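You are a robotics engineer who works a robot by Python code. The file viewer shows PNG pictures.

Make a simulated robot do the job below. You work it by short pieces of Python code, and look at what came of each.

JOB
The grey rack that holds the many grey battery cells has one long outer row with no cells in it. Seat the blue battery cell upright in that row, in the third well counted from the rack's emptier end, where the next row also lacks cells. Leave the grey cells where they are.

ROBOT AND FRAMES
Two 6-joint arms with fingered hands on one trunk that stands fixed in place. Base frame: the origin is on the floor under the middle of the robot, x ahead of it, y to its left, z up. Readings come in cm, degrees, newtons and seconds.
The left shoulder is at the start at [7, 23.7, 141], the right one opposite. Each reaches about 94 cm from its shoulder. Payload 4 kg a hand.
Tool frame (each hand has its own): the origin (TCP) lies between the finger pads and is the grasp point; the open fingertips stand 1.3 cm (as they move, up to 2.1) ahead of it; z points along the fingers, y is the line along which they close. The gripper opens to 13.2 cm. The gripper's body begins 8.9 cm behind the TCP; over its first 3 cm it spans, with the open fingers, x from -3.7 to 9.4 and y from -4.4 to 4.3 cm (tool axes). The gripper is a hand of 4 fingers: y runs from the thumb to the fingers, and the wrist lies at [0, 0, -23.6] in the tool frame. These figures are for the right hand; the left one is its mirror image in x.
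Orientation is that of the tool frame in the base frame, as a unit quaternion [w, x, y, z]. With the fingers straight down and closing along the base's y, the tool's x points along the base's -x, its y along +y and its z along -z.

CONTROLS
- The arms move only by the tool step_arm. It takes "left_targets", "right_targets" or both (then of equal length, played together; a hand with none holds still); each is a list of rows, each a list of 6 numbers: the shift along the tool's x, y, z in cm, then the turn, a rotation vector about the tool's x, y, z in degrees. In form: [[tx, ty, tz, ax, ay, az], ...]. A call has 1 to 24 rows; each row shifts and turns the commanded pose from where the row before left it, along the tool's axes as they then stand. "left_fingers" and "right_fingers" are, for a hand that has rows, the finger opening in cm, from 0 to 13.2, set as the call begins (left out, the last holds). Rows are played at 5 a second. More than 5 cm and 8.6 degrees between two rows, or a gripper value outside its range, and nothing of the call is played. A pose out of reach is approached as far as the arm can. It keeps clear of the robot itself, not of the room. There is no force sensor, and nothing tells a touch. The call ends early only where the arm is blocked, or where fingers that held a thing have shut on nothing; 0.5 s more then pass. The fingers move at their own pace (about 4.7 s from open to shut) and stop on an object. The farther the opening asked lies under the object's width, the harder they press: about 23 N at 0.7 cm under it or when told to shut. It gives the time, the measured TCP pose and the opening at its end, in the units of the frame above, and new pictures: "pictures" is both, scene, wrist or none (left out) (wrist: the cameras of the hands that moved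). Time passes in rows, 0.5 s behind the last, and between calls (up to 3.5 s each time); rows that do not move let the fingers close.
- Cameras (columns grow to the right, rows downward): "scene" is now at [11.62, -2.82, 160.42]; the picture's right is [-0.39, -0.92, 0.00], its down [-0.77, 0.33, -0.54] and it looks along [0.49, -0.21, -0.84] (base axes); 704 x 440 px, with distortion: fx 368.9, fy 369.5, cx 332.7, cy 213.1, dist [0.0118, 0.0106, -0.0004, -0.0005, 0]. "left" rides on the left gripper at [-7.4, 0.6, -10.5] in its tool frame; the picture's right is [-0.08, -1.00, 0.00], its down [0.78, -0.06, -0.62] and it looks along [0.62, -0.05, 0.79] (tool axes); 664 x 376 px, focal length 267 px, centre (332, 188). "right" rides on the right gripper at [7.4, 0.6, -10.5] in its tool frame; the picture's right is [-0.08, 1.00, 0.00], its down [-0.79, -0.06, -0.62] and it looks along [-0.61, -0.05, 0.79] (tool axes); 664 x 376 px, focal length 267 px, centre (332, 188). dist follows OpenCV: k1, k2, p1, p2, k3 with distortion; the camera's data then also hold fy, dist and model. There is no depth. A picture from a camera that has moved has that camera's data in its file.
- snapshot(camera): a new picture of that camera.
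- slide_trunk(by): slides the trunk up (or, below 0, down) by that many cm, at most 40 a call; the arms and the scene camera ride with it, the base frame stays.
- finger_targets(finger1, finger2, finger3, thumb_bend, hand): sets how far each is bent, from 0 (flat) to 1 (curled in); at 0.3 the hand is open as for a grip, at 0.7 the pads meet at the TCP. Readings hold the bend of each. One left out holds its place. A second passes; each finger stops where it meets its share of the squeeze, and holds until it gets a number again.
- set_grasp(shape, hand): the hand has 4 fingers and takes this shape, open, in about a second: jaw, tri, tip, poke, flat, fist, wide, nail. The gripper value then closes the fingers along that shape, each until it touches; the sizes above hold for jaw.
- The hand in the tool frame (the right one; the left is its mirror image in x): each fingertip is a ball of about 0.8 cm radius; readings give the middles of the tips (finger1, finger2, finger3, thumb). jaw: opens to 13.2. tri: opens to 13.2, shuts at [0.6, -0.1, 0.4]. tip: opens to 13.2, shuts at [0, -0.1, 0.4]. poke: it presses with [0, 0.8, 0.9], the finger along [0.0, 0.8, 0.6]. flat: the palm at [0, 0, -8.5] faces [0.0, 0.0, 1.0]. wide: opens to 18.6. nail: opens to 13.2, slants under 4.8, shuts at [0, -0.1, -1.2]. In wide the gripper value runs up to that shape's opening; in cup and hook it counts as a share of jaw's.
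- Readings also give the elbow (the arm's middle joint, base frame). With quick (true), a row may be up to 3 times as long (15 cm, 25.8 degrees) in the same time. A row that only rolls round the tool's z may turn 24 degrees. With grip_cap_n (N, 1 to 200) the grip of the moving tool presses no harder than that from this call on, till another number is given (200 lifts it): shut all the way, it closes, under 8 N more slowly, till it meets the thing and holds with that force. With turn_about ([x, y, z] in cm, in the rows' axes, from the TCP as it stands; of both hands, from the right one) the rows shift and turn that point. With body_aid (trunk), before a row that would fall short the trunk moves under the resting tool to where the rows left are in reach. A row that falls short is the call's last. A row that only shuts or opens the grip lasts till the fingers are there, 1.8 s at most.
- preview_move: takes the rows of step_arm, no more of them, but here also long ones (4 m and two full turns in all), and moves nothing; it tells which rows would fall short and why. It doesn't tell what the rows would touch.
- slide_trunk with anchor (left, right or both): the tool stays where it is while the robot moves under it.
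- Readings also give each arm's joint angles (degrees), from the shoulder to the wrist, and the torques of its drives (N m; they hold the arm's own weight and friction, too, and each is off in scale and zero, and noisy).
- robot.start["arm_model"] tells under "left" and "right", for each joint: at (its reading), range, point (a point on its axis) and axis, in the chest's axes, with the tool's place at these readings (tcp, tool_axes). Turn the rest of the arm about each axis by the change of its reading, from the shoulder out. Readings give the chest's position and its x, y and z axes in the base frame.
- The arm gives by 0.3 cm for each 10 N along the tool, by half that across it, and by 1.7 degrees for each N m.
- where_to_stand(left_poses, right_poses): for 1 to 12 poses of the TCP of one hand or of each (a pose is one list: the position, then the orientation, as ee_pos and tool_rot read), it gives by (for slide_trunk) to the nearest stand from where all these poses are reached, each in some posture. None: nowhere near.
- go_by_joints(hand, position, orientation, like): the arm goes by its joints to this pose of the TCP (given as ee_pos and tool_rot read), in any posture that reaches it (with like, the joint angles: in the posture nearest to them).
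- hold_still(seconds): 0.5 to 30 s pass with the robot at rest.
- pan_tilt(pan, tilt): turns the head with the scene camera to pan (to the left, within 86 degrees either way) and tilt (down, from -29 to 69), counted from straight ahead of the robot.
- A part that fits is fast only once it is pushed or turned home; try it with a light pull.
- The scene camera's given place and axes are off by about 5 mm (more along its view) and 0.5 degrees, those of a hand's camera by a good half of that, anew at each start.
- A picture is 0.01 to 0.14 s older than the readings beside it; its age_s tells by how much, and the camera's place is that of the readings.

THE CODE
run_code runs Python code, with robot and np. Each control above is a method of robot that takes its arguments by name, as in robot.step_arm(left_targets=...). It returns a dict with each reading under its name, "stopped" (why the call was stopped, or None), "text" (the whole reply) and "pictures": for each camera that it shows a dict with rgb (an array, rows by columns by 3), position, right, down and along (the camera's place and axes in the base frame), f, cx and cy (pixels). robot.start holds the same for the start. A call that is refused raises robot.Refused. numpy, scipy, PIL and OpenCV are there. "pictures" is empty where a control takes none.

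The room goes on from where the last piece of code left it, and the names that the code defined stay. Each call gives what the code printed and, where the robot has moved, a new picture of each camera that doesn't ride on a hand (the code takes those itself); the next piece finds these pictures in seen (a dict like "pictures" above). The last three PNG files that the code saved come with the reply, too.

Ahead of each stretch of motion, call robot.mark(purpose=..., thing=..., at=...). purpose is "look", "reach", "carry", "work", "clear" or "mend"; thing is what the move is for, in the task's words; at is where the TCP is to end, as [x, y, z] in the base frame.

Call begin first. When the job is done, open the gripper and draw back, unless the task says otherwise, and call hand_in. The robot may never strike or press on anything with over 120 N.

Request:
begin()

```text
The code runs in /workdir/runs/start0.
t: 0.0
left_ee_pos: [70.01, 23.75, 104.45]
left_tool_rot: [-0.001, 0.001, 1.0, 0.001]
left_grip_width: 13.2
left_shape: jaw
left_bend: [0.3, 0.3, 0.3, 0.3]
left_fingertips: [[-2.27, 7.39, 0.51], [0.0, 7.39, 0.47], [2.31, 7.37, 0.53], [-0.06, -7.68, 0.42]]
left_joint angles: [50.1, 0.0, 0.0, 58.3, 0.0, -108.4, 90.0]
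left_joint torques: [24.04, 1.07, 1.48, 9.73, 0.03, 0.01, 0.19]
left_elbow: [36.39, 23.75, 120.47]
right_ee_pos: [38.99, -45.23, 104.58]
right_tool_rot: [0.0, 0.0, 1.0, 0.001]
right_grip_width: 13.19
right_shape: jaw
right_bend: [0.3, 0.3, 0.3, 0.3]
right_fingertips: [[2.27, 7.39, 0.45], [-0.02, 7.35, 0.53], [-2.27, 7.44, 0.5], [0.04, -7.54, 0.38]]
right_joint angles: [-19.0, 85.5, 0.0, 119.8, 76.5, -75.8, -59.3]
right_joint torques: [7.17, 16.8, 1.27, 1.37, 0.12, 0.12, -0.15]
right_elbow: [8.88, -59.57, 137.27]
trunk travel left (down, up): [-89.2, 4.8]
chest position: [0.08, 0.03, 141.0]
chest axes: [[1.0, 0.0, -0.0003], [0.0, 1.0, 0.0001], [0.0003, -0.0001, 1.0]]
head pan, tilt: [-23.2, 57.4]
at 0 s; pictures: scene
```

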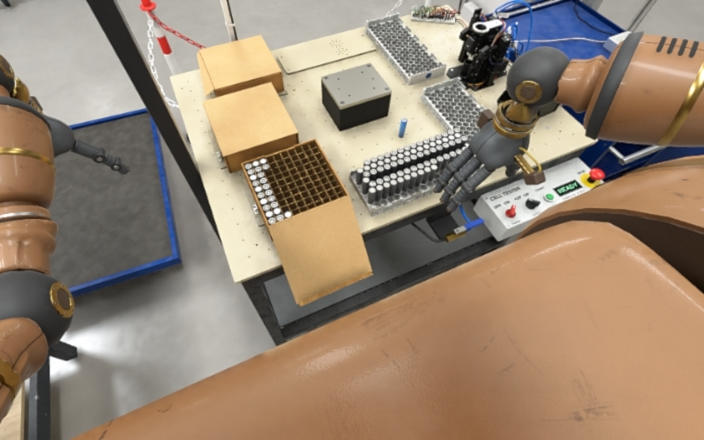

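```python
from PIL import Image
import cv2
print(robot.start.keys())
def save(p,name,box=None,s=1):
    im=Image.fromarray(p['rgb'])
    if box: im=im.crop(box)
    im=im.resize((int(im.width*s),int(im.height*s)),Image.BICUBIC)
    im.save(name)
S=robot.snapshot(camera='scene')
print(S.keys()); s0=S['pictures']['scene']
print({k:v for k,v in s0.items() if k!='rgb'})
R=robot.snapshot(camera='right'); r0=R['pictures']['right']
print({k:v for k,v in r0.items() if k!='rgb'})
save(s0,'a.png',(320,90,520,240),6)
save(r0,'b.png',None,2)
print(robot.start['arm_model'])
```

```text
dict_keys(['stopped', 'text', 't', 'left_ee_pos', 'left_tool_rot', 'left_grip_width', 'left_shape', 'left_bend', 'left_fingertips', 'left_joint angles', 'left_joint torques', 'left_elbow', 'right_ee_pos', 'right_tool_rot', 'right_grip_width', 'right_shape', 'right_bend', 'right_fingertips', 'right_joint angles', 'right_joint torques', 'right_elbow', 'trunk travel left (down, up)', 'chest position', 'chest axes', 'head pan, tilt', 'pictures', 'arm_model'])
dict_keys(['stopped', 'text', 'taken', 'pictures'])
{'position': array([ 11.62,  -2.82, 160.42]), 'right': array([-3.934e-01, -9.194e-01,  1.000e-04]), 'down': array([-0.7749,  0.3316, -0.5381]), 'along': array([ 0.4947, -0.2118, -0.8429]), 'f': 368.9, 'cx': 332.7, 'cy': 213.1, 'fy': 369.5, 'dist': array([ 0.0118,  0.0106, -0.0004, -0.0005,  0.    ]), 'model': 'radial', 'age_s': 0.05}
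{'position': array([ 31.58, -44.7 , 115.01]), 'right': array([0.078 , 0.997 , 0.0012]), 'down': array([ 0.7848, -0.0623,  0.6166]), 'along': array([ 0.6148, -0.0472, -0.7873]), 'f': 267.0, 'cx': 332.0, 'cy': 188.0, 'age_s': 0.052}
{'left': {'at': [50.07, 0.0, 0.0, 58.28, 0.0, -108.36, 90.0], 'range': [[-66.0, 170.0], [-23.0, 147.0], [0.0, 0.0], [2.0, 144.0], [-164.0, 164.0], [-115.0, 115.0], [-172.0, 172.0]], 'point': [[6.95, 16.39, 0.03], [6.95, 23.68, 0.03], [15.2, 23.68, -6.87], [36.45, 23.68, -20.57], [47.81, 23.68, -20.09], [69.86, 23.68, -12.77], [69.86, 23.68, -18.27]], 'axis': [[0.0, -1.0, 0.0001], [0.6416, 0.0001, 0.7671], [0.0, 0.0, 0.0], [0.0, -1.0, 0.0], [-0.949, -0.0001, -0.3151], [0.0001, -1.0, 0.0], [-0.0002, 0.0, 1.0]], 'slides': [False, False, False, False, False, False, False], 'tcp': [69.86, 23.68, -36.41], 'tool_axes': [[-1.0, 0.0, -0.0002], [0.0, 1.0, 0.0], [0.0002, 0.0, -1.0]]}, 'right': {'at': [-19.0, 85.46, 0.0, 119.8, 76.48, -75.8, -59.27], 'range': [[-66.0, 170.0], [-23.0, 147.0], [0.0, 0.0], [2.0, 144.0], [-164.0, 164.0], [-115.0, 115.0], [-172.0, 172.0]], 'point': [[6.95, -16.37, 0.03], [6.95, -23.66, 0.03], [6.68, -34.38, -0.78], [8.99, -59.39, -3.67], [19.5, -56.68, -7.06], [38.85, -45.17, -12.75], [38.86, -45.17, -18.25]], 'axis': [[0.0, -1.0, 0.0001], [-0.9456, 0.0, 0.3253], [0.0, 0.0, 0.0], [0.3243, -0.0792, 0.9426], [0.8334, 0.4954, -0.2451], [0.511, -0.8596, 0.0001], [0.0003, 0.0, -1.0]], 'slides': [False, False, False, False, False, False, False], 'tcp': [38.86, -45.17, -36.39], 'tool_axes': [[-1.0, 0.0001, -0.0003], [0.0001, 1.0, 0.0], [0.0003, 0.0, -1.0]]}}
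at 0 s; pictures: a.png, b.png
```

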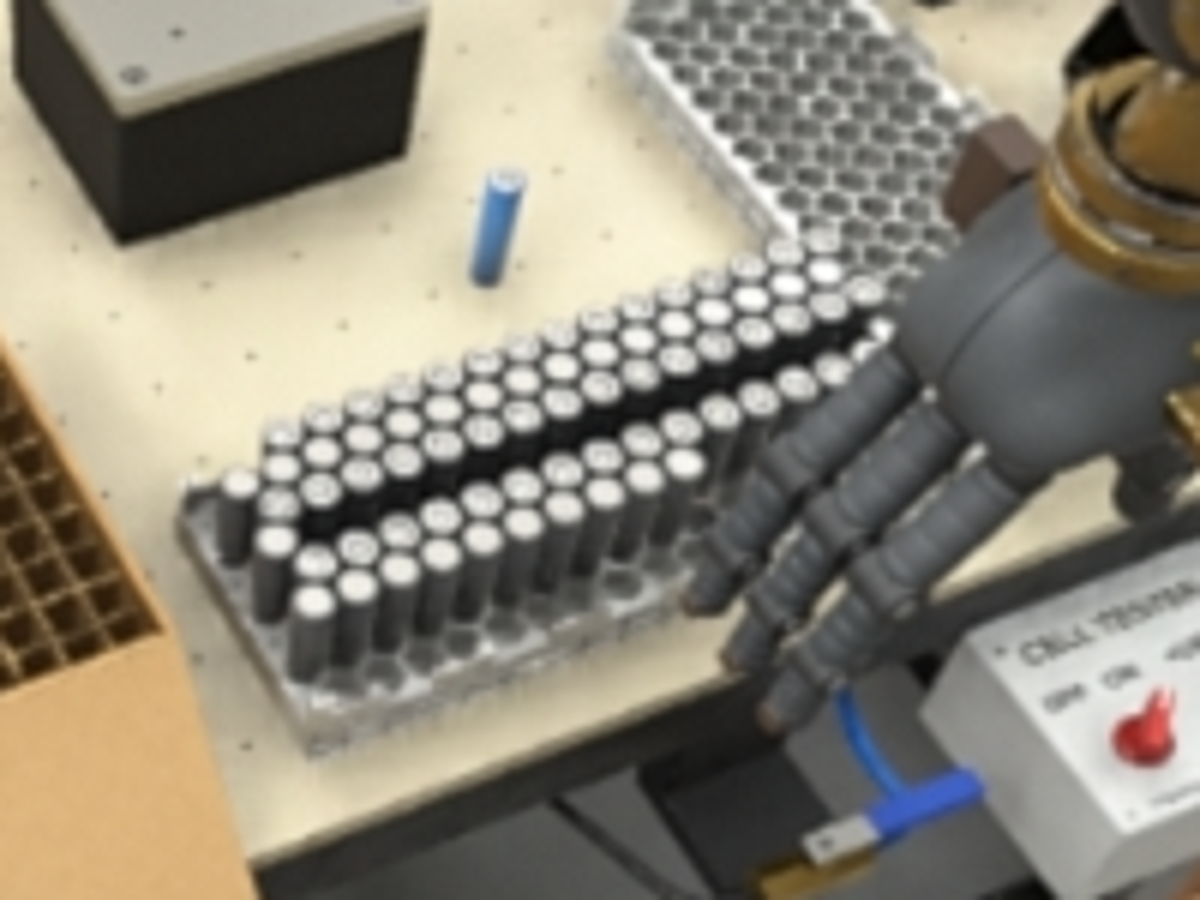

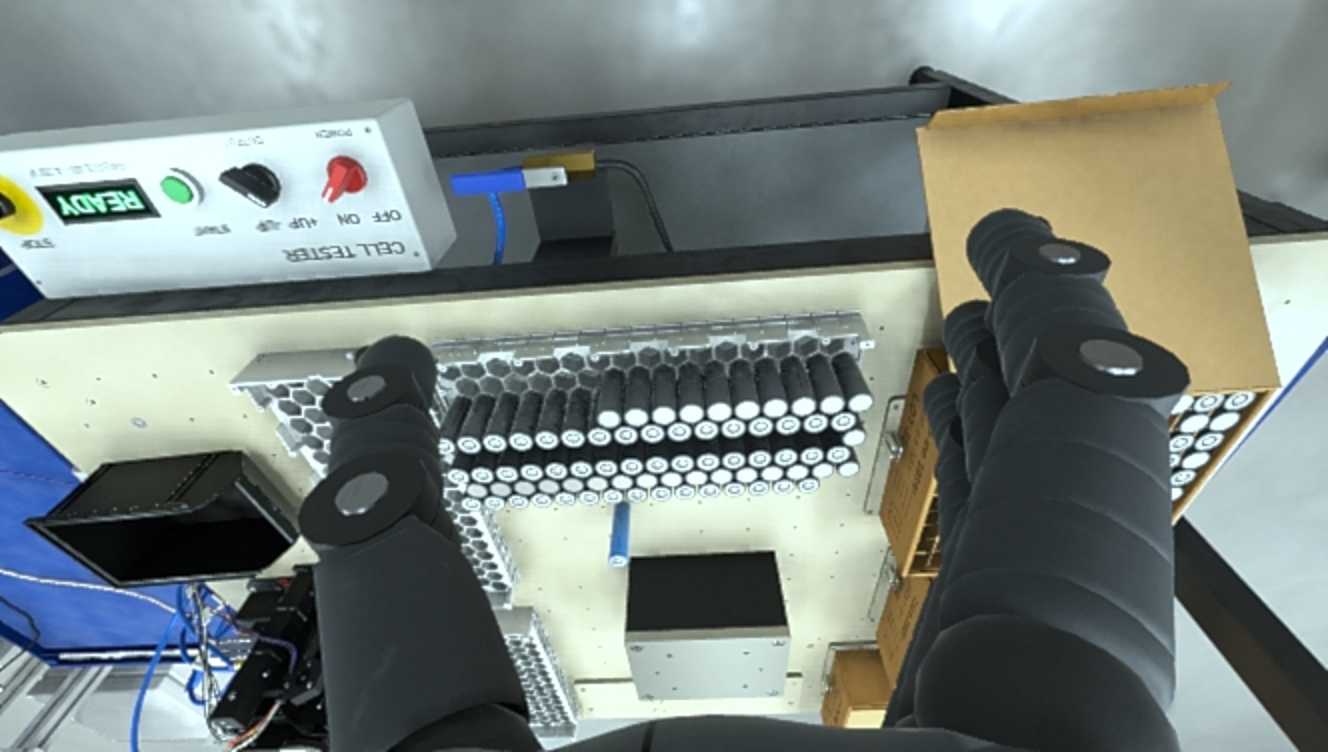

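```python
save(r0,'a.png',(190,140,450,300),5)
save(r0,'b.png',(200,150,330,240),10)
def ray(p,u,v):
    fy=p.get('fy',p['f'])
    if 'dist' in p:
        K=np.array([[p['f'],0,p['cx']],[0,fy,p['cy']],[0,0,1]])
        x,y=cv2.undistortPoints(np.array([[[u,v]]],float),K,np.array(p['dist']))[0,0]
    else: x,y=(u-p['cx'])/p['f'],(v-p['cy'])/fy
    d=x*np.array(p['right'])+y*np.array(p['down'])+np.array(p['along'])
    return np.array(p['position']),d/np.linalg.norm(d)
def proj(p,X):
    X=np.atleast_2d(X)-np.array(p['position'])
    c=np.stack([X@p['right'],X@p['down'],X@p['along']],1)
    K=np.array([[p['f'],0,p['cx']],[0,p.get('fy',p['f']),p['cy']],[0,0,1]])
    return cv2.projectPoints(c.astype(float),np.zeros(3),np.zeros(3),K,np.array(p.get('dist',np.zeros(5)),float))[0][:,0]
def tri(*rs):
    A=np.zeros((3,3));b=np.zeros(3)
    for o,d in rs:
        M=np.eye(3)-np.outer(d,d);A+=M;b+=M@o
    X=np.linalg.solve(A,b)
    return X,[round(float(np.linalg.norm(np.cross(X-o,d))),2) for o,d in rs]
def onz(p,u,v,z):
    o,d=ray(p,u,v);return o+d*(z-o[2])/d[2]
np.set_printoptions(precision=2,suppress=True)
def sc(x,y): return (320+x/6-.5,90+y/6-.5)
def rc(x,y): return (x/2-.5,y/2-.5)
print('blue top',tri(ray(s0,*sc(507,180)),ray(r0,*rc(618,561))))
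print('row2 first',tri(ray(s0,*sc(314,602)),ray(r0,*rc(861,401))))
print('row2 last',tri(ray(s0,*sc(685,462)),ray(r0,*rc(609,419))))
print('box corner',tri(ray(s0,*sc(122,102)),ray(r0,*rc(789,637))))
print('rack corner',tri(ray(s0,*sc(312,755)),ray(r0,*rc(862,312))))
```

```text
blue top (array([ 76.54, -52.76,  85.67]), [0.1, 0.1])
row2 first (array([ 57.22, -32.87,  86.58]), [0.17, 0.17])
row2 last (array([ 57.69, -50.87,  86.41]), [0.2, 0.2])
box corner (array([ 85.21, -36.52,  89.23]), [0.06, 0.06])
rack corner (array([ 53.64, -31.63,  80.71]), [0.21, 0.21])
at 0 s; pictures: a.png, b.png
```

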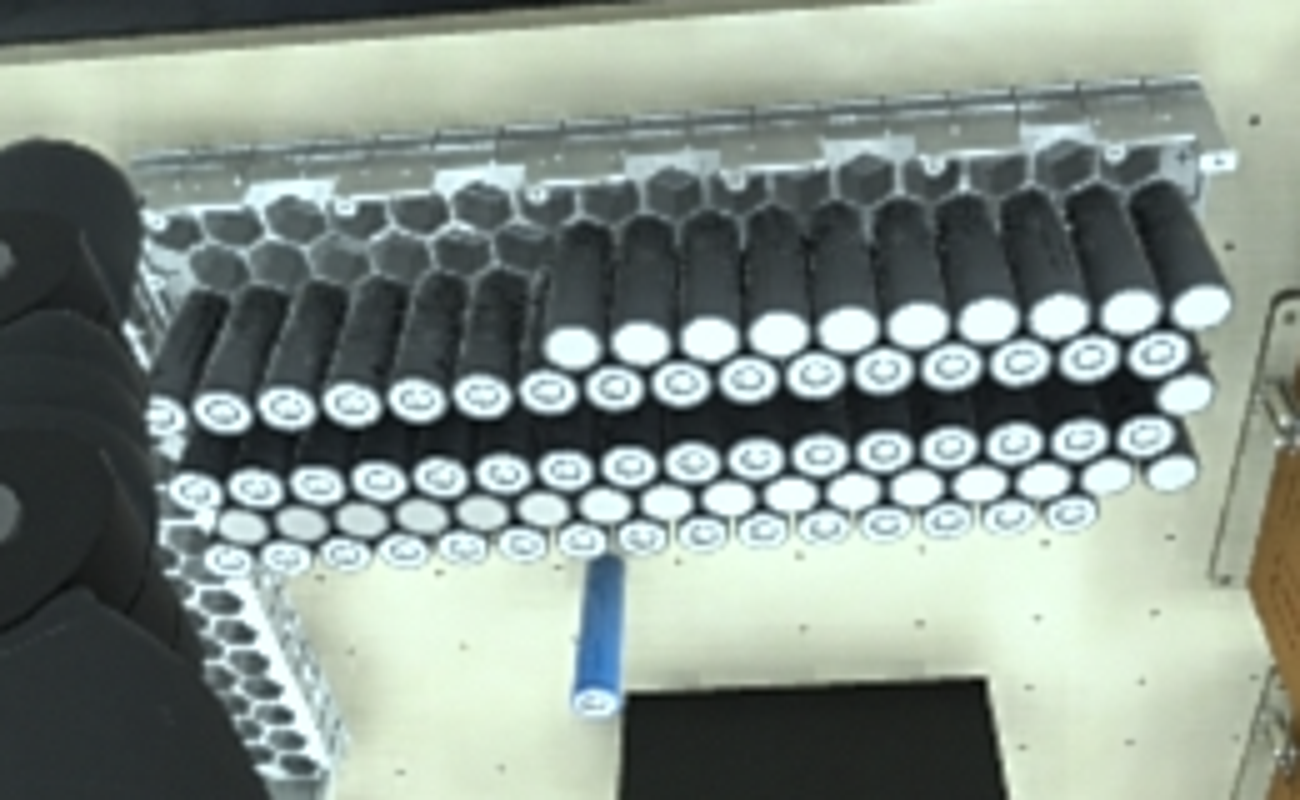

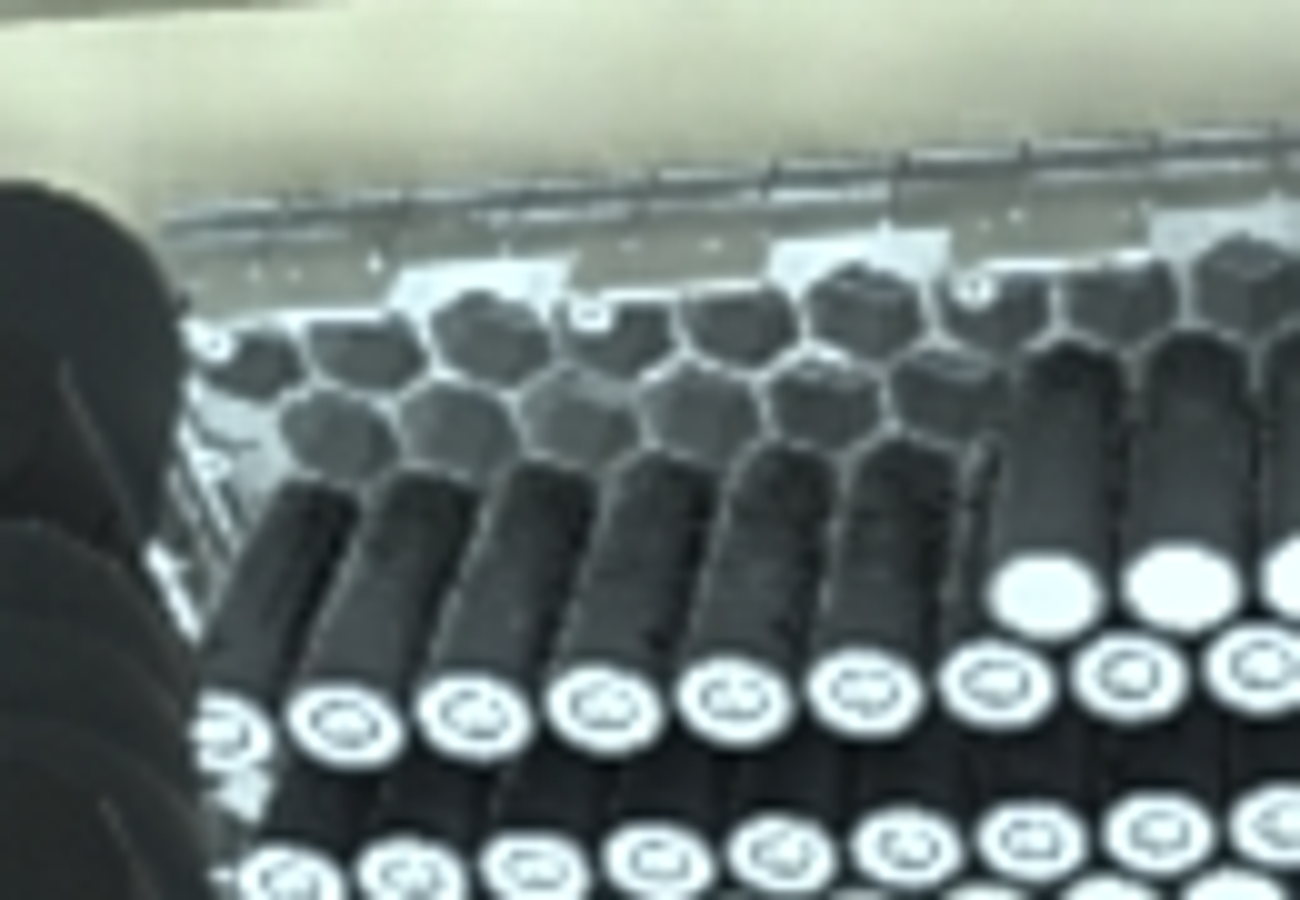

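```python
from scipy.spatial.transform import Rotation as Rot, Slerp
def q2R(q): return Rot.from_quat([q[1],q[2],q[3],q[0]])
def R2q(r):
    q=r.as_quat(); return [float(q[3]),float(q[0]),float(q[1]),float(q[2])]
DOWN=q2R([0,0,1,0])
def ori(tilt,yaw): return Rot.from_euler('z',yaw,degrees=True)*Rot.from_euler('y',-tilt,degrees=True)*DOWN
print(ori(25,0).as_matrix())
for t in (10,15,20,25,30):
  for yw in (0,-20):
    r=robot.where_to_stand(right_poses=[[76.5,-52.8,85]+R2q(ori(t,yw)),[76.5,-52.8,94]+R2q(ori(t,yw)),[56,-58,85.5]+R2q(ori(t,10)),[56,-58,94]+R2q(ori(t,10))])
    print(t,yw,r['text'])
L=robot.snapshot(camera='left')['pictures']['left']
save(L,'a.png',None,2)
def avg(cam,n=8):
    ps=[robot.snapshot(camera=cam)['pictures'][cam] for i in range(n)]
    p=dict(ps[-1]); p['f32']=np.mean([q['rgb'].astype(np.float32) for q in ps],0); p['rgb']=np.clip(p['f32']+.5,0,255).astype(np.uint8)
    return p
s0=avg('scene'); r0=avg('right')
save(s0,'b.png',None,2)
save(r0,'c.png',(200,150,330,240),10)
```

```text
[[-0.91  0.    0.42]
 [ 0.    1.    0.  ]
 [-0.42  0.   -0.91]]
10 0 by: None
10 -20 by: None
15 0 by: None
15 -20 by: None
20 0 by: None
20 -20 by: None
25 0 by: -30.0
25 -20 by: -30.0
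30 0 by: -30.0
30 -20 by: -30.0
at 0 s; pictures: scene, a.png, b.png, c.png
```

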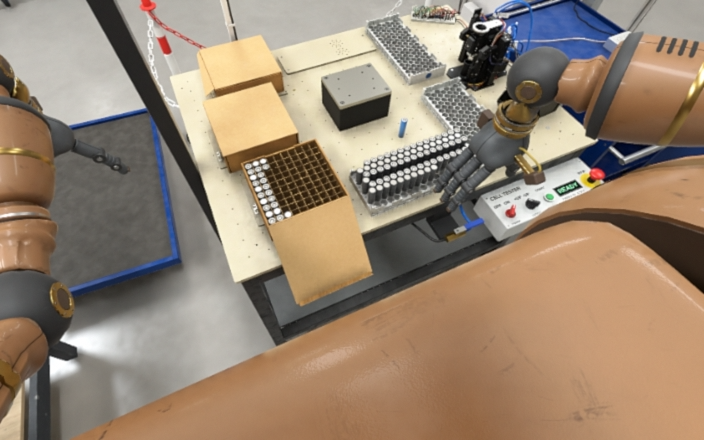

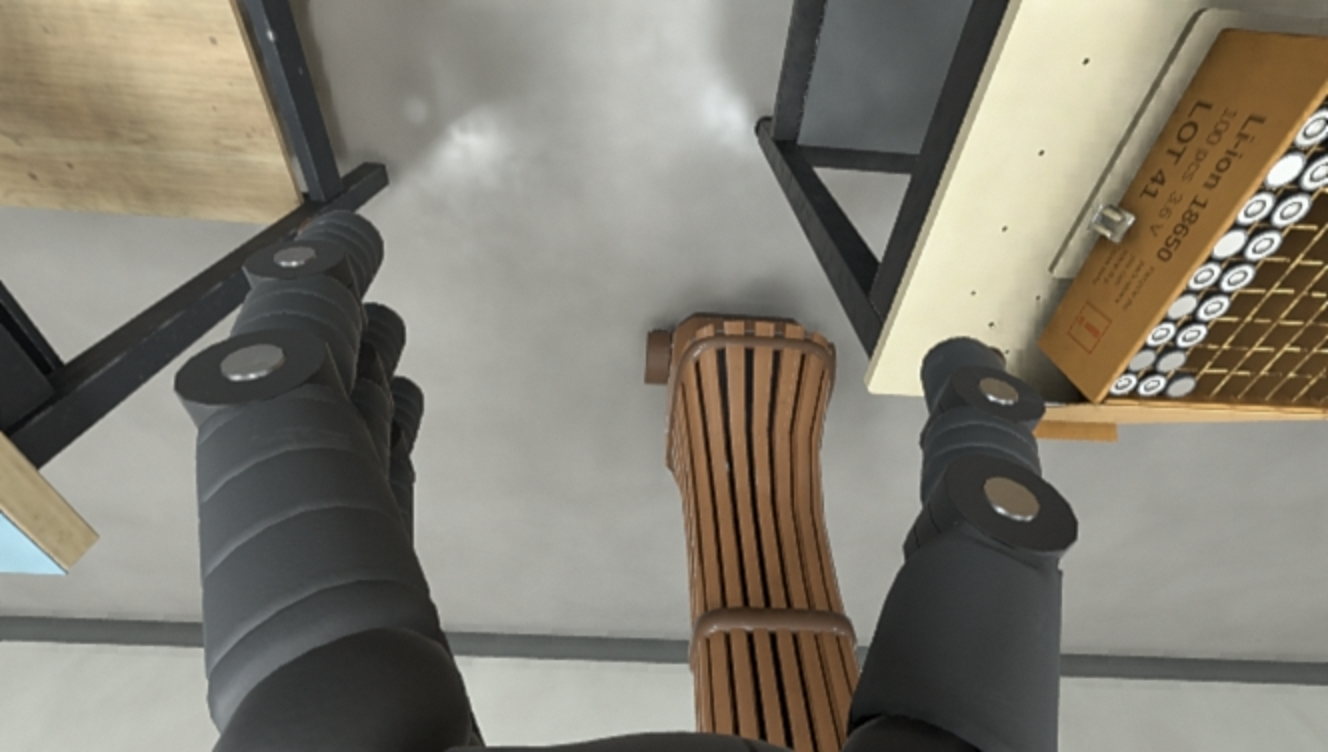

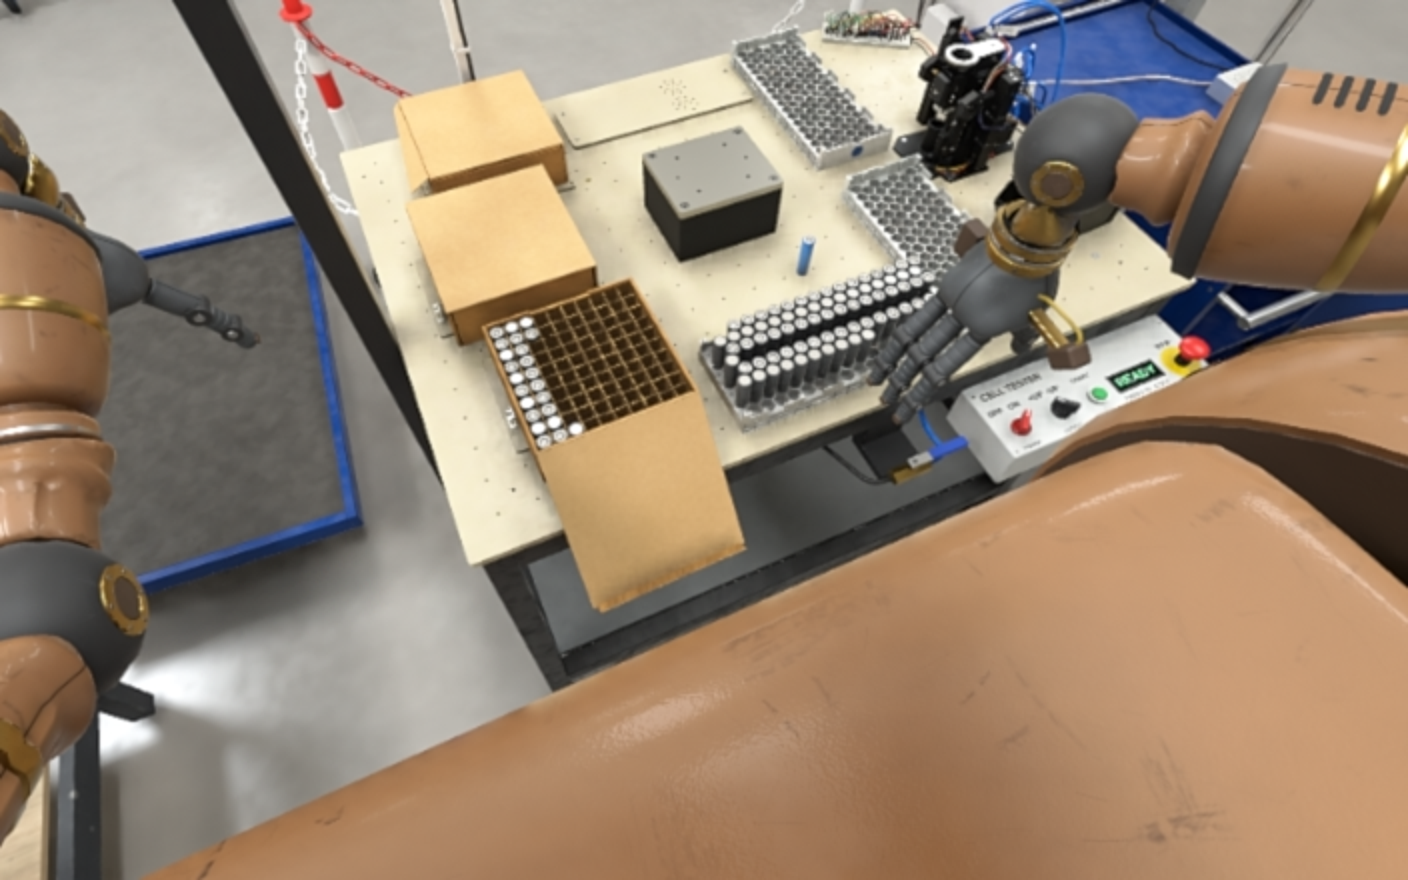

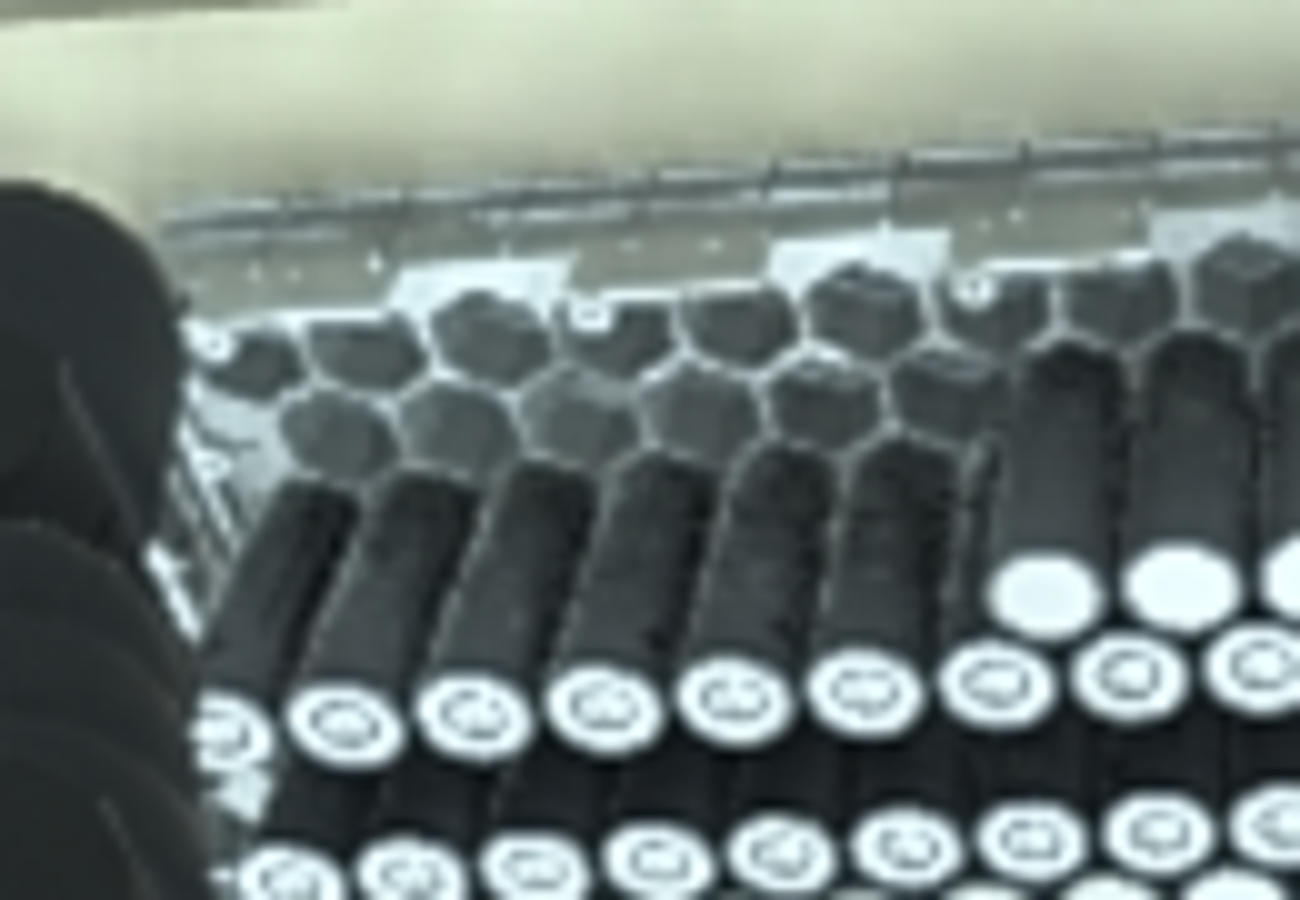

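```python
from scipy.optimize import least_squares
print('table corner L',tri(ray(L,434,195),ray(s0,235,282)))
M=robot.start['arm_model']['right']
def fk(q,cz=141.0):
    Rm=np.eye(3);t=np.zeros(3);pts=[]
    for i in range(7):
        p=np.array(M['point'][i]);a=np.array(M['axis'][i])
        pts.append(Rm@p+t)
        if np.linalg.norm(a)>0:
            r=Rot.from_rotvec(a/np.linalg.norm(a)*np.radians(q[i]-M['at'][i])).as_matrix()
            t=t+Rm@(p-r@p);Rm=Rm@r
    c=np.array([0.08,0.03,cz])
    return Rm@np.array(M['tcp'])+t+c,Rot.from_matrix(Rm@np.array(M['tool_axes']).T),np.array(pts)+c
def ik(p,r,cz,q0=None):
    q0=np.array(M['at'] if q0 is None else q0,float)
    def f(q):
        a,b,_=fk(q,cz);return np.r_[a-p,(b*r.inv()).as_rotvec()*30,q[2]]
    s=least_squares(f,q0);return s.x,np.linalg.norm(s.fun)
for cz in (121,116,111):
    print('cz',cz)
    q=None
    for p,r in [([39,-45.2,104.6],ori(0,0)),([58,-55,100],ori(20,-5)),([76.5,-52.8,94],ori(28,-10)),([76.5,-52.8,85.2],ori(28,-10)),([76.5,-52.8,85.2],ori(25,-10)),([76.5,-52.8,85.2],ori(25,0)),([56,-58,92],ori(27,0)),([56,-58,85.5],ori(27,0)),([56,-58,85.5],ori(27,15))]:
        q,e=ik(np.array(p),r,cz,q);print(p,q.round(0),round(e,2),fk(q,cz)[2][3])
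```

```text
table corner L (array([50.15,  5.08, 80.44]), [0.01, 0.01])
cz 121
[39, -45.2, 104.6] [  12.   90.    0.  121.   97. -102.  -58.] 1.11 [ 10.09 -59.47 121.71]
[58, -55, 100] [-28. 124.   0.  93. 119. -41. -80.] 0.0 [ 19.27 -53.17 137.52]
[76.5, -52.8, 94] [ -66.  152.    0.   56.  175.  -29. -105.] 0.0 [ 37.16 -40.53 131.07]
[76.5, -52.8, 85.2] [ -78.  153.   -0.   49.  186.  -25. -113.] 0.0 [ 38.99 -39.75 124.68]
[76.5, -52.8, 85.2] [ -80.  154.    0.   44.  185.  -31. -110.] 0.0 [ 39.28 -39.36 123.65]
[76.5, -52.8, 85.2] [ -81.  153.    0.   41.  193.  -35. -127.] 0.0 [ 39.01 -40.03 122.66]
[56, -58, 92] [-28. 108.  -0.  95. 101. -33. -82.] 0.0 [ 15.05 -57.72 129.28]
[56, -58, 85.5] [-45. 116.   0.  91. 112. -18. -86.] 0.0 [ 20.24 -55.9  129.92]
[56, -58, 85.5] [ -47.  116.   -0.   86.  145.  -21. -132.] 0.0 [ 20.67 -55.81 129.56]
cz 116
[39, -45.2, 104.6] [  21.   90.   -0.  120.  101. -108.  -58.] 0.07 [  9.96 -59.47 117.15]
[58, -55, 100] [-22. 126.   0.  92. 122. -47. -81.] 0.0 [ 17.83 -52.77 134.16]
[76.5, -52.8, 94] [ -60.  152.    0.   57.  171.  -33. -102.] 0.0 [ 35.97 -40.7  128.9 ]
[76.5, -52.8, 85.2] [ -71.  152.    0.   53.  179.  -27. -108.] 0.0 [ 38.03 -40.27 123.55]
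[76.5, -52.8, 85.2] [ -73.  153.    0.   49.  179.  -33. -107.] 0.0 [ 38.47 -39.84 122.61]
[76.5, -52.8, 85.2] [ -74.  152.   -0.   46.  187.  -36. -124.] 0.0 [ 38.28 -40.52 121.75]
[56, -58, 92] [-17. 104.  -0.  96.  98. -45. -82.] 0.0 [ 12.51 -58.45 123.22]
[56, -58, 85.5] [-32. 110.  -0.  94. 103. -30. -82.] 0.0 [ 16.1  -57.38 124.59]
[56, -58, 85.5] [ -34.  111.    0.   89.  126.  -31. -117.] 0.0 [ 16.73 -57.18 124.67]
cz 111
[39, -45.2, 104.6] [ 14. 113.  -0. 116. 117. -92. -66.] 0.0 [  6.77 -56.59 125.45]
[58, -55, 100] [-18. 128.  -0.  90. 126. -52. -84.] 0.0 [ 16.89 -51.85 131.04]
[76.5, -52.8, 94] [ -56.  152.    0.   56.  168.  -38. -100.] 0.0 [ 34.86 -40.64 126.22]
[76.5, -52.8, 85.2] [ -65.  152.    0.   56.  174.  -30. -104.] 0.0 [ 36.88 -40.59 121.8 ]
[76.5, -52.8, 85.2] [ -66.  153.    0.   51.  174.  -36. -104.] 0.0 [ 37.45 -40.13 120.88]
[76.5, -52.8, 85.2] [ -68.  151.   -0.   49.  182.  -39. -120.] 0.0 [ 37.32 -40.82 120.07]
[56, -58, 92] [ -9. 103.  -0.  96.  99. -53. -83.] 0.0 [ 11.43 -58.52 118.64]
[56, -58, 85.5] [-20. 105.   0.  96.  98. -42. -82.] 0.0 [ 13.11 -58.3  118.47]
[56, -58, 85.5] [ -23.  106.   -0.   90.  116.  -41. -111.] 0.0 [ 13.82 -58.03 119.09]
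at 0 s; pictures: none, as the robot has not moved
```

```python
lo=np.array([r[0] for r in M['range']],float);hi=np.array([r[1] for r in M['range']],float);lo[2]=-1;hi[2]=1;hi[1]=90
def ik(p,r,cz,q0=None):
    q0=np.array(M['at'] if q0 is None else q0,float); q0[1]=min(q0[1],75)
    def f(q):
        a,b,_=fk(q,cz);return np.r_[a-p,(b*r.inv()).as_rotvec()*30,q[2]]
    s=least_squares(f,np.clip(q0,lo+.01,hi-.01),bounds=(lo,hi));return s.x,np.linalg.norm(s.fun)
for cz in (126,121,116):
    print('cz',cz)
    q=None
    for p,r in [([39,-45.2,104.6],ori(0,0)),([58,-55,100],ori(25,-5)),([76.5,-52.8,94],ori(28,-10)),([76.5,-52.8,85.2],ori(28,-10)),([76.5,-52.8,85.2],ori(25,-10)),([76.5,-52.8,85.2],ori(20,-10)),([76.5,-52.8,85.2],ori(25,0)),([56,-58,92],ori(27,0)),([56,-58,85.5],ori(27,0)),([56,-58,85.5],ori(27,15))]:
        q,e=ik(np.array(p),r,cz,q);print(p,q.round(0),round(e,2),fk(q,cz)[2][3])
for p,r in [([58,-54,118],ori(25,0)),([60,-55,120],ori(25,0))]:
    q,e=ik(np.array(p),r,141);print(p,q.round(0),round(e,2),fk(q,141)[2][3])
for t in (22,25,28,30):
  for yw in (10,0,-10,-20):
    print(t,yw,robot.where_to_stand(right_poses=[[76.3,-52.7,85.2]+R2q(ori(t,yw))])['text'],robot.where_to_stand(right_poses=[[56,-58,85.5]+R2q(ori(t,yw))])['text'])
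```

```text
cz 126
[39, -45.2, 104.6] [  4.  90.   0. 121.  92. -95. -58.] 1.62 [ 10.16 -59.47 126.24]
[58, -55, 100] [ 19.  60.  -0.  96.  58. -87. -80.] 0.0 [ 15.65 -54.76 110.19]
[76.5, -52.8, 94] [ 51.  27.  -0.  53.  21. -78. -97.] 0.0 [ 33.64 -40.17 108.35]
[76.5, -52.8, 85.2] [ 49.  26.   0.  42.  21. -66. -99.] 0.0 [ 33.38 -39.06 107.01]
[76.5, -52.8, 85.2] [  52.   25.    0.   36.   19.  -67. -101.] 0.0 [ 34.73 -38.72 108.72]
[76.5, -52.8, 85.2] [  62.   24.    0.   20.   15.  -65. -103.] 0.0 [ 37.54 -38.07 113.57]
[76.5, -52.8, 85.2] [  55.   26.    0.   32.   25.  -66. -114.] 0.0 [ 35.14 -39.35 109.99]
[56, -58, 92] [  3.  66.  -0.  92.  65. -67. -88.] 0.0 [ 11.03 -56.39 111.71]
[56, -58, 85.5] [  3.  58.  -0.  87.  59. -65. -93.] 0.0 [ 11.21 -54.   107.2 ]
[56, -58, 85.5] [   6.   58.    0.   82.   68.  -66. -114.] 0.0 [ 12.01 -54.04 107.46]
cz 121
[39, -45.2, 104.6] [  12.   90.   -0.  121.   97. -102.  -58.] 1.11 [ 10.09 -59.47 121.71]
[58, -55, 100] [ 25.  61.  -0.  97.  59. -93. -80.] 0.0 [ 17.11 -55.02 106.64]
[76.5, -52.8, 94] [ 54.  28.  -0.  56.  21. -84. -96.] 0.0 [ 34.41 -40.54 104.94]
[76.5, -52.8, 85.2] [ 49.  27.  -0.  49.  21. -73. -98.] 0.0 [ 33.32 -39.75 102.5 ]
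[76.5, -52.8, 85.2] [ 53.  26.  -0.  44.  19. -75. -99.] 0.0 [ 34.53 -39.37 103.98]
[76.5, -52.8, 85.2] [  60.   25.    0.   33.   16.  -76. -101.] 0.0 [ 36.68 -38.7  107.3 ]
[76.5, -52.8, 85.2] [  54.   27.   -0.   41.   25.  -74. -111.] 0.0 [ 34.72 -40.03 104.94]
[56, -58, 92] [  5.  72.  -0.  95.  70. -69. -85.] 0.0 [ 11.08 -57.72 110.27]
[56, -58, 85.5] [  3.  64.  -0.  91.  64. -67. -89.] 0.0 [ 11.05 -55.9  105.63]
[56, -58, 85.5] [   6.   64.   -0.   86.   73.  -68. -110.] 0.0 [ 11.71 -55.81 105.64]
cz 116
[39, -45.2, 104.6] [  21.   90.    0.  120.  101. -108.  -58.] 0.07 [  9.96 -59.47 117.15]
[58, -55, 100] [  33.   60.    0.   96.   59. -101.  -80.] 0.0 [ 19.36 -54.67 102.64]
[76.5, -52.8, 94] [ 58.  28.   0.  57.  20. -89. -96.] 0.0 [ 35.44 -40.7  102.03]
[76.5, -52.8, 85.2] [ 51.  28.   0.  53.  21. -80. -97.] 0.0 [ 33.8  -40.28  98.68]
[76.5, -52.8, 85.2] [ 55.  27.  -0.  49.  19. -81. -98.] 0.0 [ 34.91 -39.85 100.09]
[76.5, -52.8, 85.2] [  61.   26.   -0.   39.   16.  -83. -100.] 0.0 [ 36.81 -39.12 103.07]
[76.5, -52.8, 85.2] [  56.   28.   -0.   46.   24.  -81. -109.] 0.0 [ 34.99 -40.53 100.95]
[56, -58, 92] [  8.  76.   0.  96.  74. -73. -84.] 0.0 [ 11.33 -58.46 108.09]
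[56, -58, 85.5] [  4.  70.  -0.  94.  69. -69. -86.] 0.0 [ 11.05 -57.38 104.23]
[56, -58, 85.5] [   7.   69.   -0.   89.   77.  -70. -107.] 0.0 [ 11.63 -57.18 103.89]
[58, -54, 118] [ 22.  61.  -0.  97.  61. -90. -84.] 0.0 [ 16.41 -55.   126.12]
[60, -55, 120] [ 30.  56.   0.  92.  56. -96. -88.] 0.0 [ 19.82 -53.32 125.23]
22 10 by: None by: -20.0
22 0 by: None by: -20.0
22 -10 by: -30.0 by: -20.0
22 -20 by: -30.0 by: -10.0
25 10 by: None by: -20.0
25 0 by: -30.0 by: -20.0
25 -10 by: -30.0 by: -10.0
25 -20 by: -30.0 by: -10.0
28 10 by: -30.0 by: -20.0
28 0 by: -30.0 by: -10.0
28 -10 by: -30.0 by: -10.0
28 -20 by: -30.0 by: -10.0
30 10 by: -30.0 by: -20.0
30 0 by: -30.0 by: -10.0
30 -10 by: -30.0 by: -10.0
30 -20 by: -30.0 by: -10.0
at 0 s; pictures: scene
```

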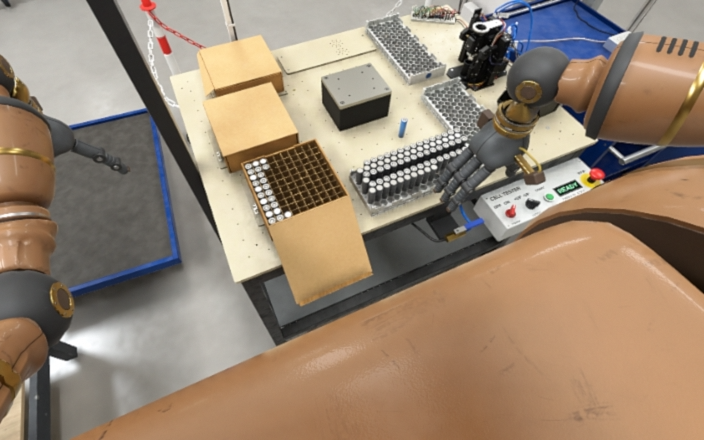

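```python
def rows_between(p0,r0_,wps,step=3.0,astep=6.0):
    rows=[];p=np.array(p0,float);r=r0_
    for p1,r1 in wps:
        p1=np.array(p1,float)
        n=max(1,int(np.ceil(max(np.linalg.norm(p1-p)/step,np.degrees((r.inv()*r1).magnitude())/astep))))
        sl=Slerp([0,1],Rot.concatenate([r,r1]));pa=p.copy()
        for i in range(1,n+1):
            pn=pa+(p1-pa)*i/n;rn=sl(i/n)
            rows.append([float(v) for v in np.r_[r.inv().apply(pn-p),(r.inv()*rn).as_rotvec(degrees=True)]])
            p,r=pn,rn
    return rows,p,r
CP=np.array(robot.start['right_ee_pos'],float);CR=q2R(robot.start['right_tool_rot'])
def show(o):
    r=q2R(o['right_tool_rot'])
    print('stopped',o['stopped'],'pos',o['right_ee_pos'],'cmd',CP,'rot err',(r*CR.inv()).as_rotvec(degrees=True),'w',o['right_grip_width'])
    print(' tips',o['right_fingertips'],'bend',o['right_bend']);print(' q',o['right_joint angles'],'tau',o['right_joint torques'],'chest',o['chest position'])
def go(wps,fingers=None,step=3.0,astep=6.0,**kw):
    global CP,CR,last
    rows,p,r=rows_between(CP,CR,wps,step,astep)
    if fingers is not None: kw['right_fingers']=fingers
    last=robot.step_arm(right_targets=rows,**kw);CP,CR=p,r
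    show(last);return last
wp=[([56,-55.5,100],ori(22,0))]
rows,_,_=rows_between(CP,CR,wp)
pv=robot.preview_move(right_targets=rows);print(pv['text'])
robot.mark(purpose='reach',thing='blue battery cell',at=[76.4,-52.7,85.3])
o=robot.set_grasp(shape='tip',hand='right');show(o)
```

```text
every row is in reach
right fingertips at the last pose, as now bent (base frame): [[54.0, -48.1, 98.7], [56.1, -48.1, 99.5], [58.2, -48.1, 100.4], [56.0, -63.0, 99.6]]
stopped None pos [38.98, -45.23, 104.58] cmd [ 38.99 -45.23 104.58] rot err [0. 0. 0.] w 13.2
 tips [[2.37, 9.98, -1.05], [-0.02, 7.35, 0.53], [-2.3, 10.0, -0.99], [-0.02, -7.62, 0.31]] bend [0.04, 0.3, 0.04, 0.25]
 q [-19.0, 85.4, 0.0, 119.8, 76.5, -75.8, -59.3] tau [7.5, 17.04, 0.88, 1.32, 0.13, 0.09, -0.15] chest [0.08, 0.03, 141.0]
at 1 s; pictures: scene
```

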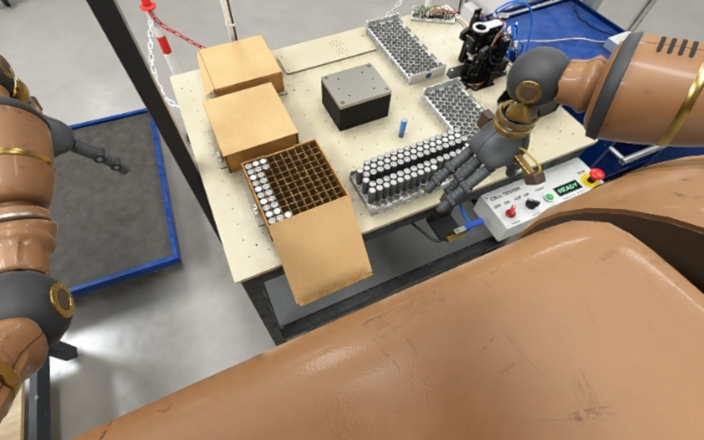

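```python
V=[]  # hand views
def view(name=None,n=4):
    p=avg('right',n);p['ee']=np.array(last['right_ee_pos']);p['rot']=q2R(last['right_tool_rot']);p['tips']=np.array(last['right_fingertips']);V.append(p)
    if name: save(p,name,None,2)
    return p
r0['ee']=np.array(robot.start['right_ee_pos']);r0['rot']=q2R(robot.start['right_tool_rot']);V.append(r0)
go([([55,-53.5,98],ori(20,0))],fingers=6.0,step=2.5,astep=4)
last=robot.slide_trunk(by=-22,anchor='right');show(last)
r1=view('a.png')
s1=avg('scene');save(s1,'b.png',None,2)
```

```text
stopped None pos [55.09, -53.62, 97.78] cmd [ 55.  -53.5  98. ] rot err [-0.04  0.08  0.23] w 6.08
 tips [[2.28, 9.91, -0.89], [0.1, 3.89, 0.49], [-2.35, 9.84, -1.01], [0.02, -3.95, 0.42]] bend [0.03, 0.52, 0.03, 0.52]
 q [6.5, 49.8, 0.0, 89.6, 49.9, -76.3, -90.5] tau [10.01, 17.24, 0.98, 5.79, 0.03, 0.49, -0.06] chest [0.04, 0.04, 141.0]
stopped None pos [55.0, -53.66, 97.87] cmd [ 55.  -53.5  98. ] rot err [-0.15 -0.04  0.21] w 6.08
 tips [[2.28, 9.91, -0.89], [0.1, 3.89, 0.49], [-2.35, 9.84, -1.01], [0.02, -3.95, 0.42]] bend [0.03, 0.52, 0.03, 0.52]
 q [22.2, 64.7, 0.0, 99.8, 65.4, -96.4, -81.3] tau [11.21, 16.78, 0.95, 3.13, -0.05, 0.48, -0.22] chest [0.05, 0.01, 119.05]
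at 7 s; pictures: scene, a.png, b.png
```

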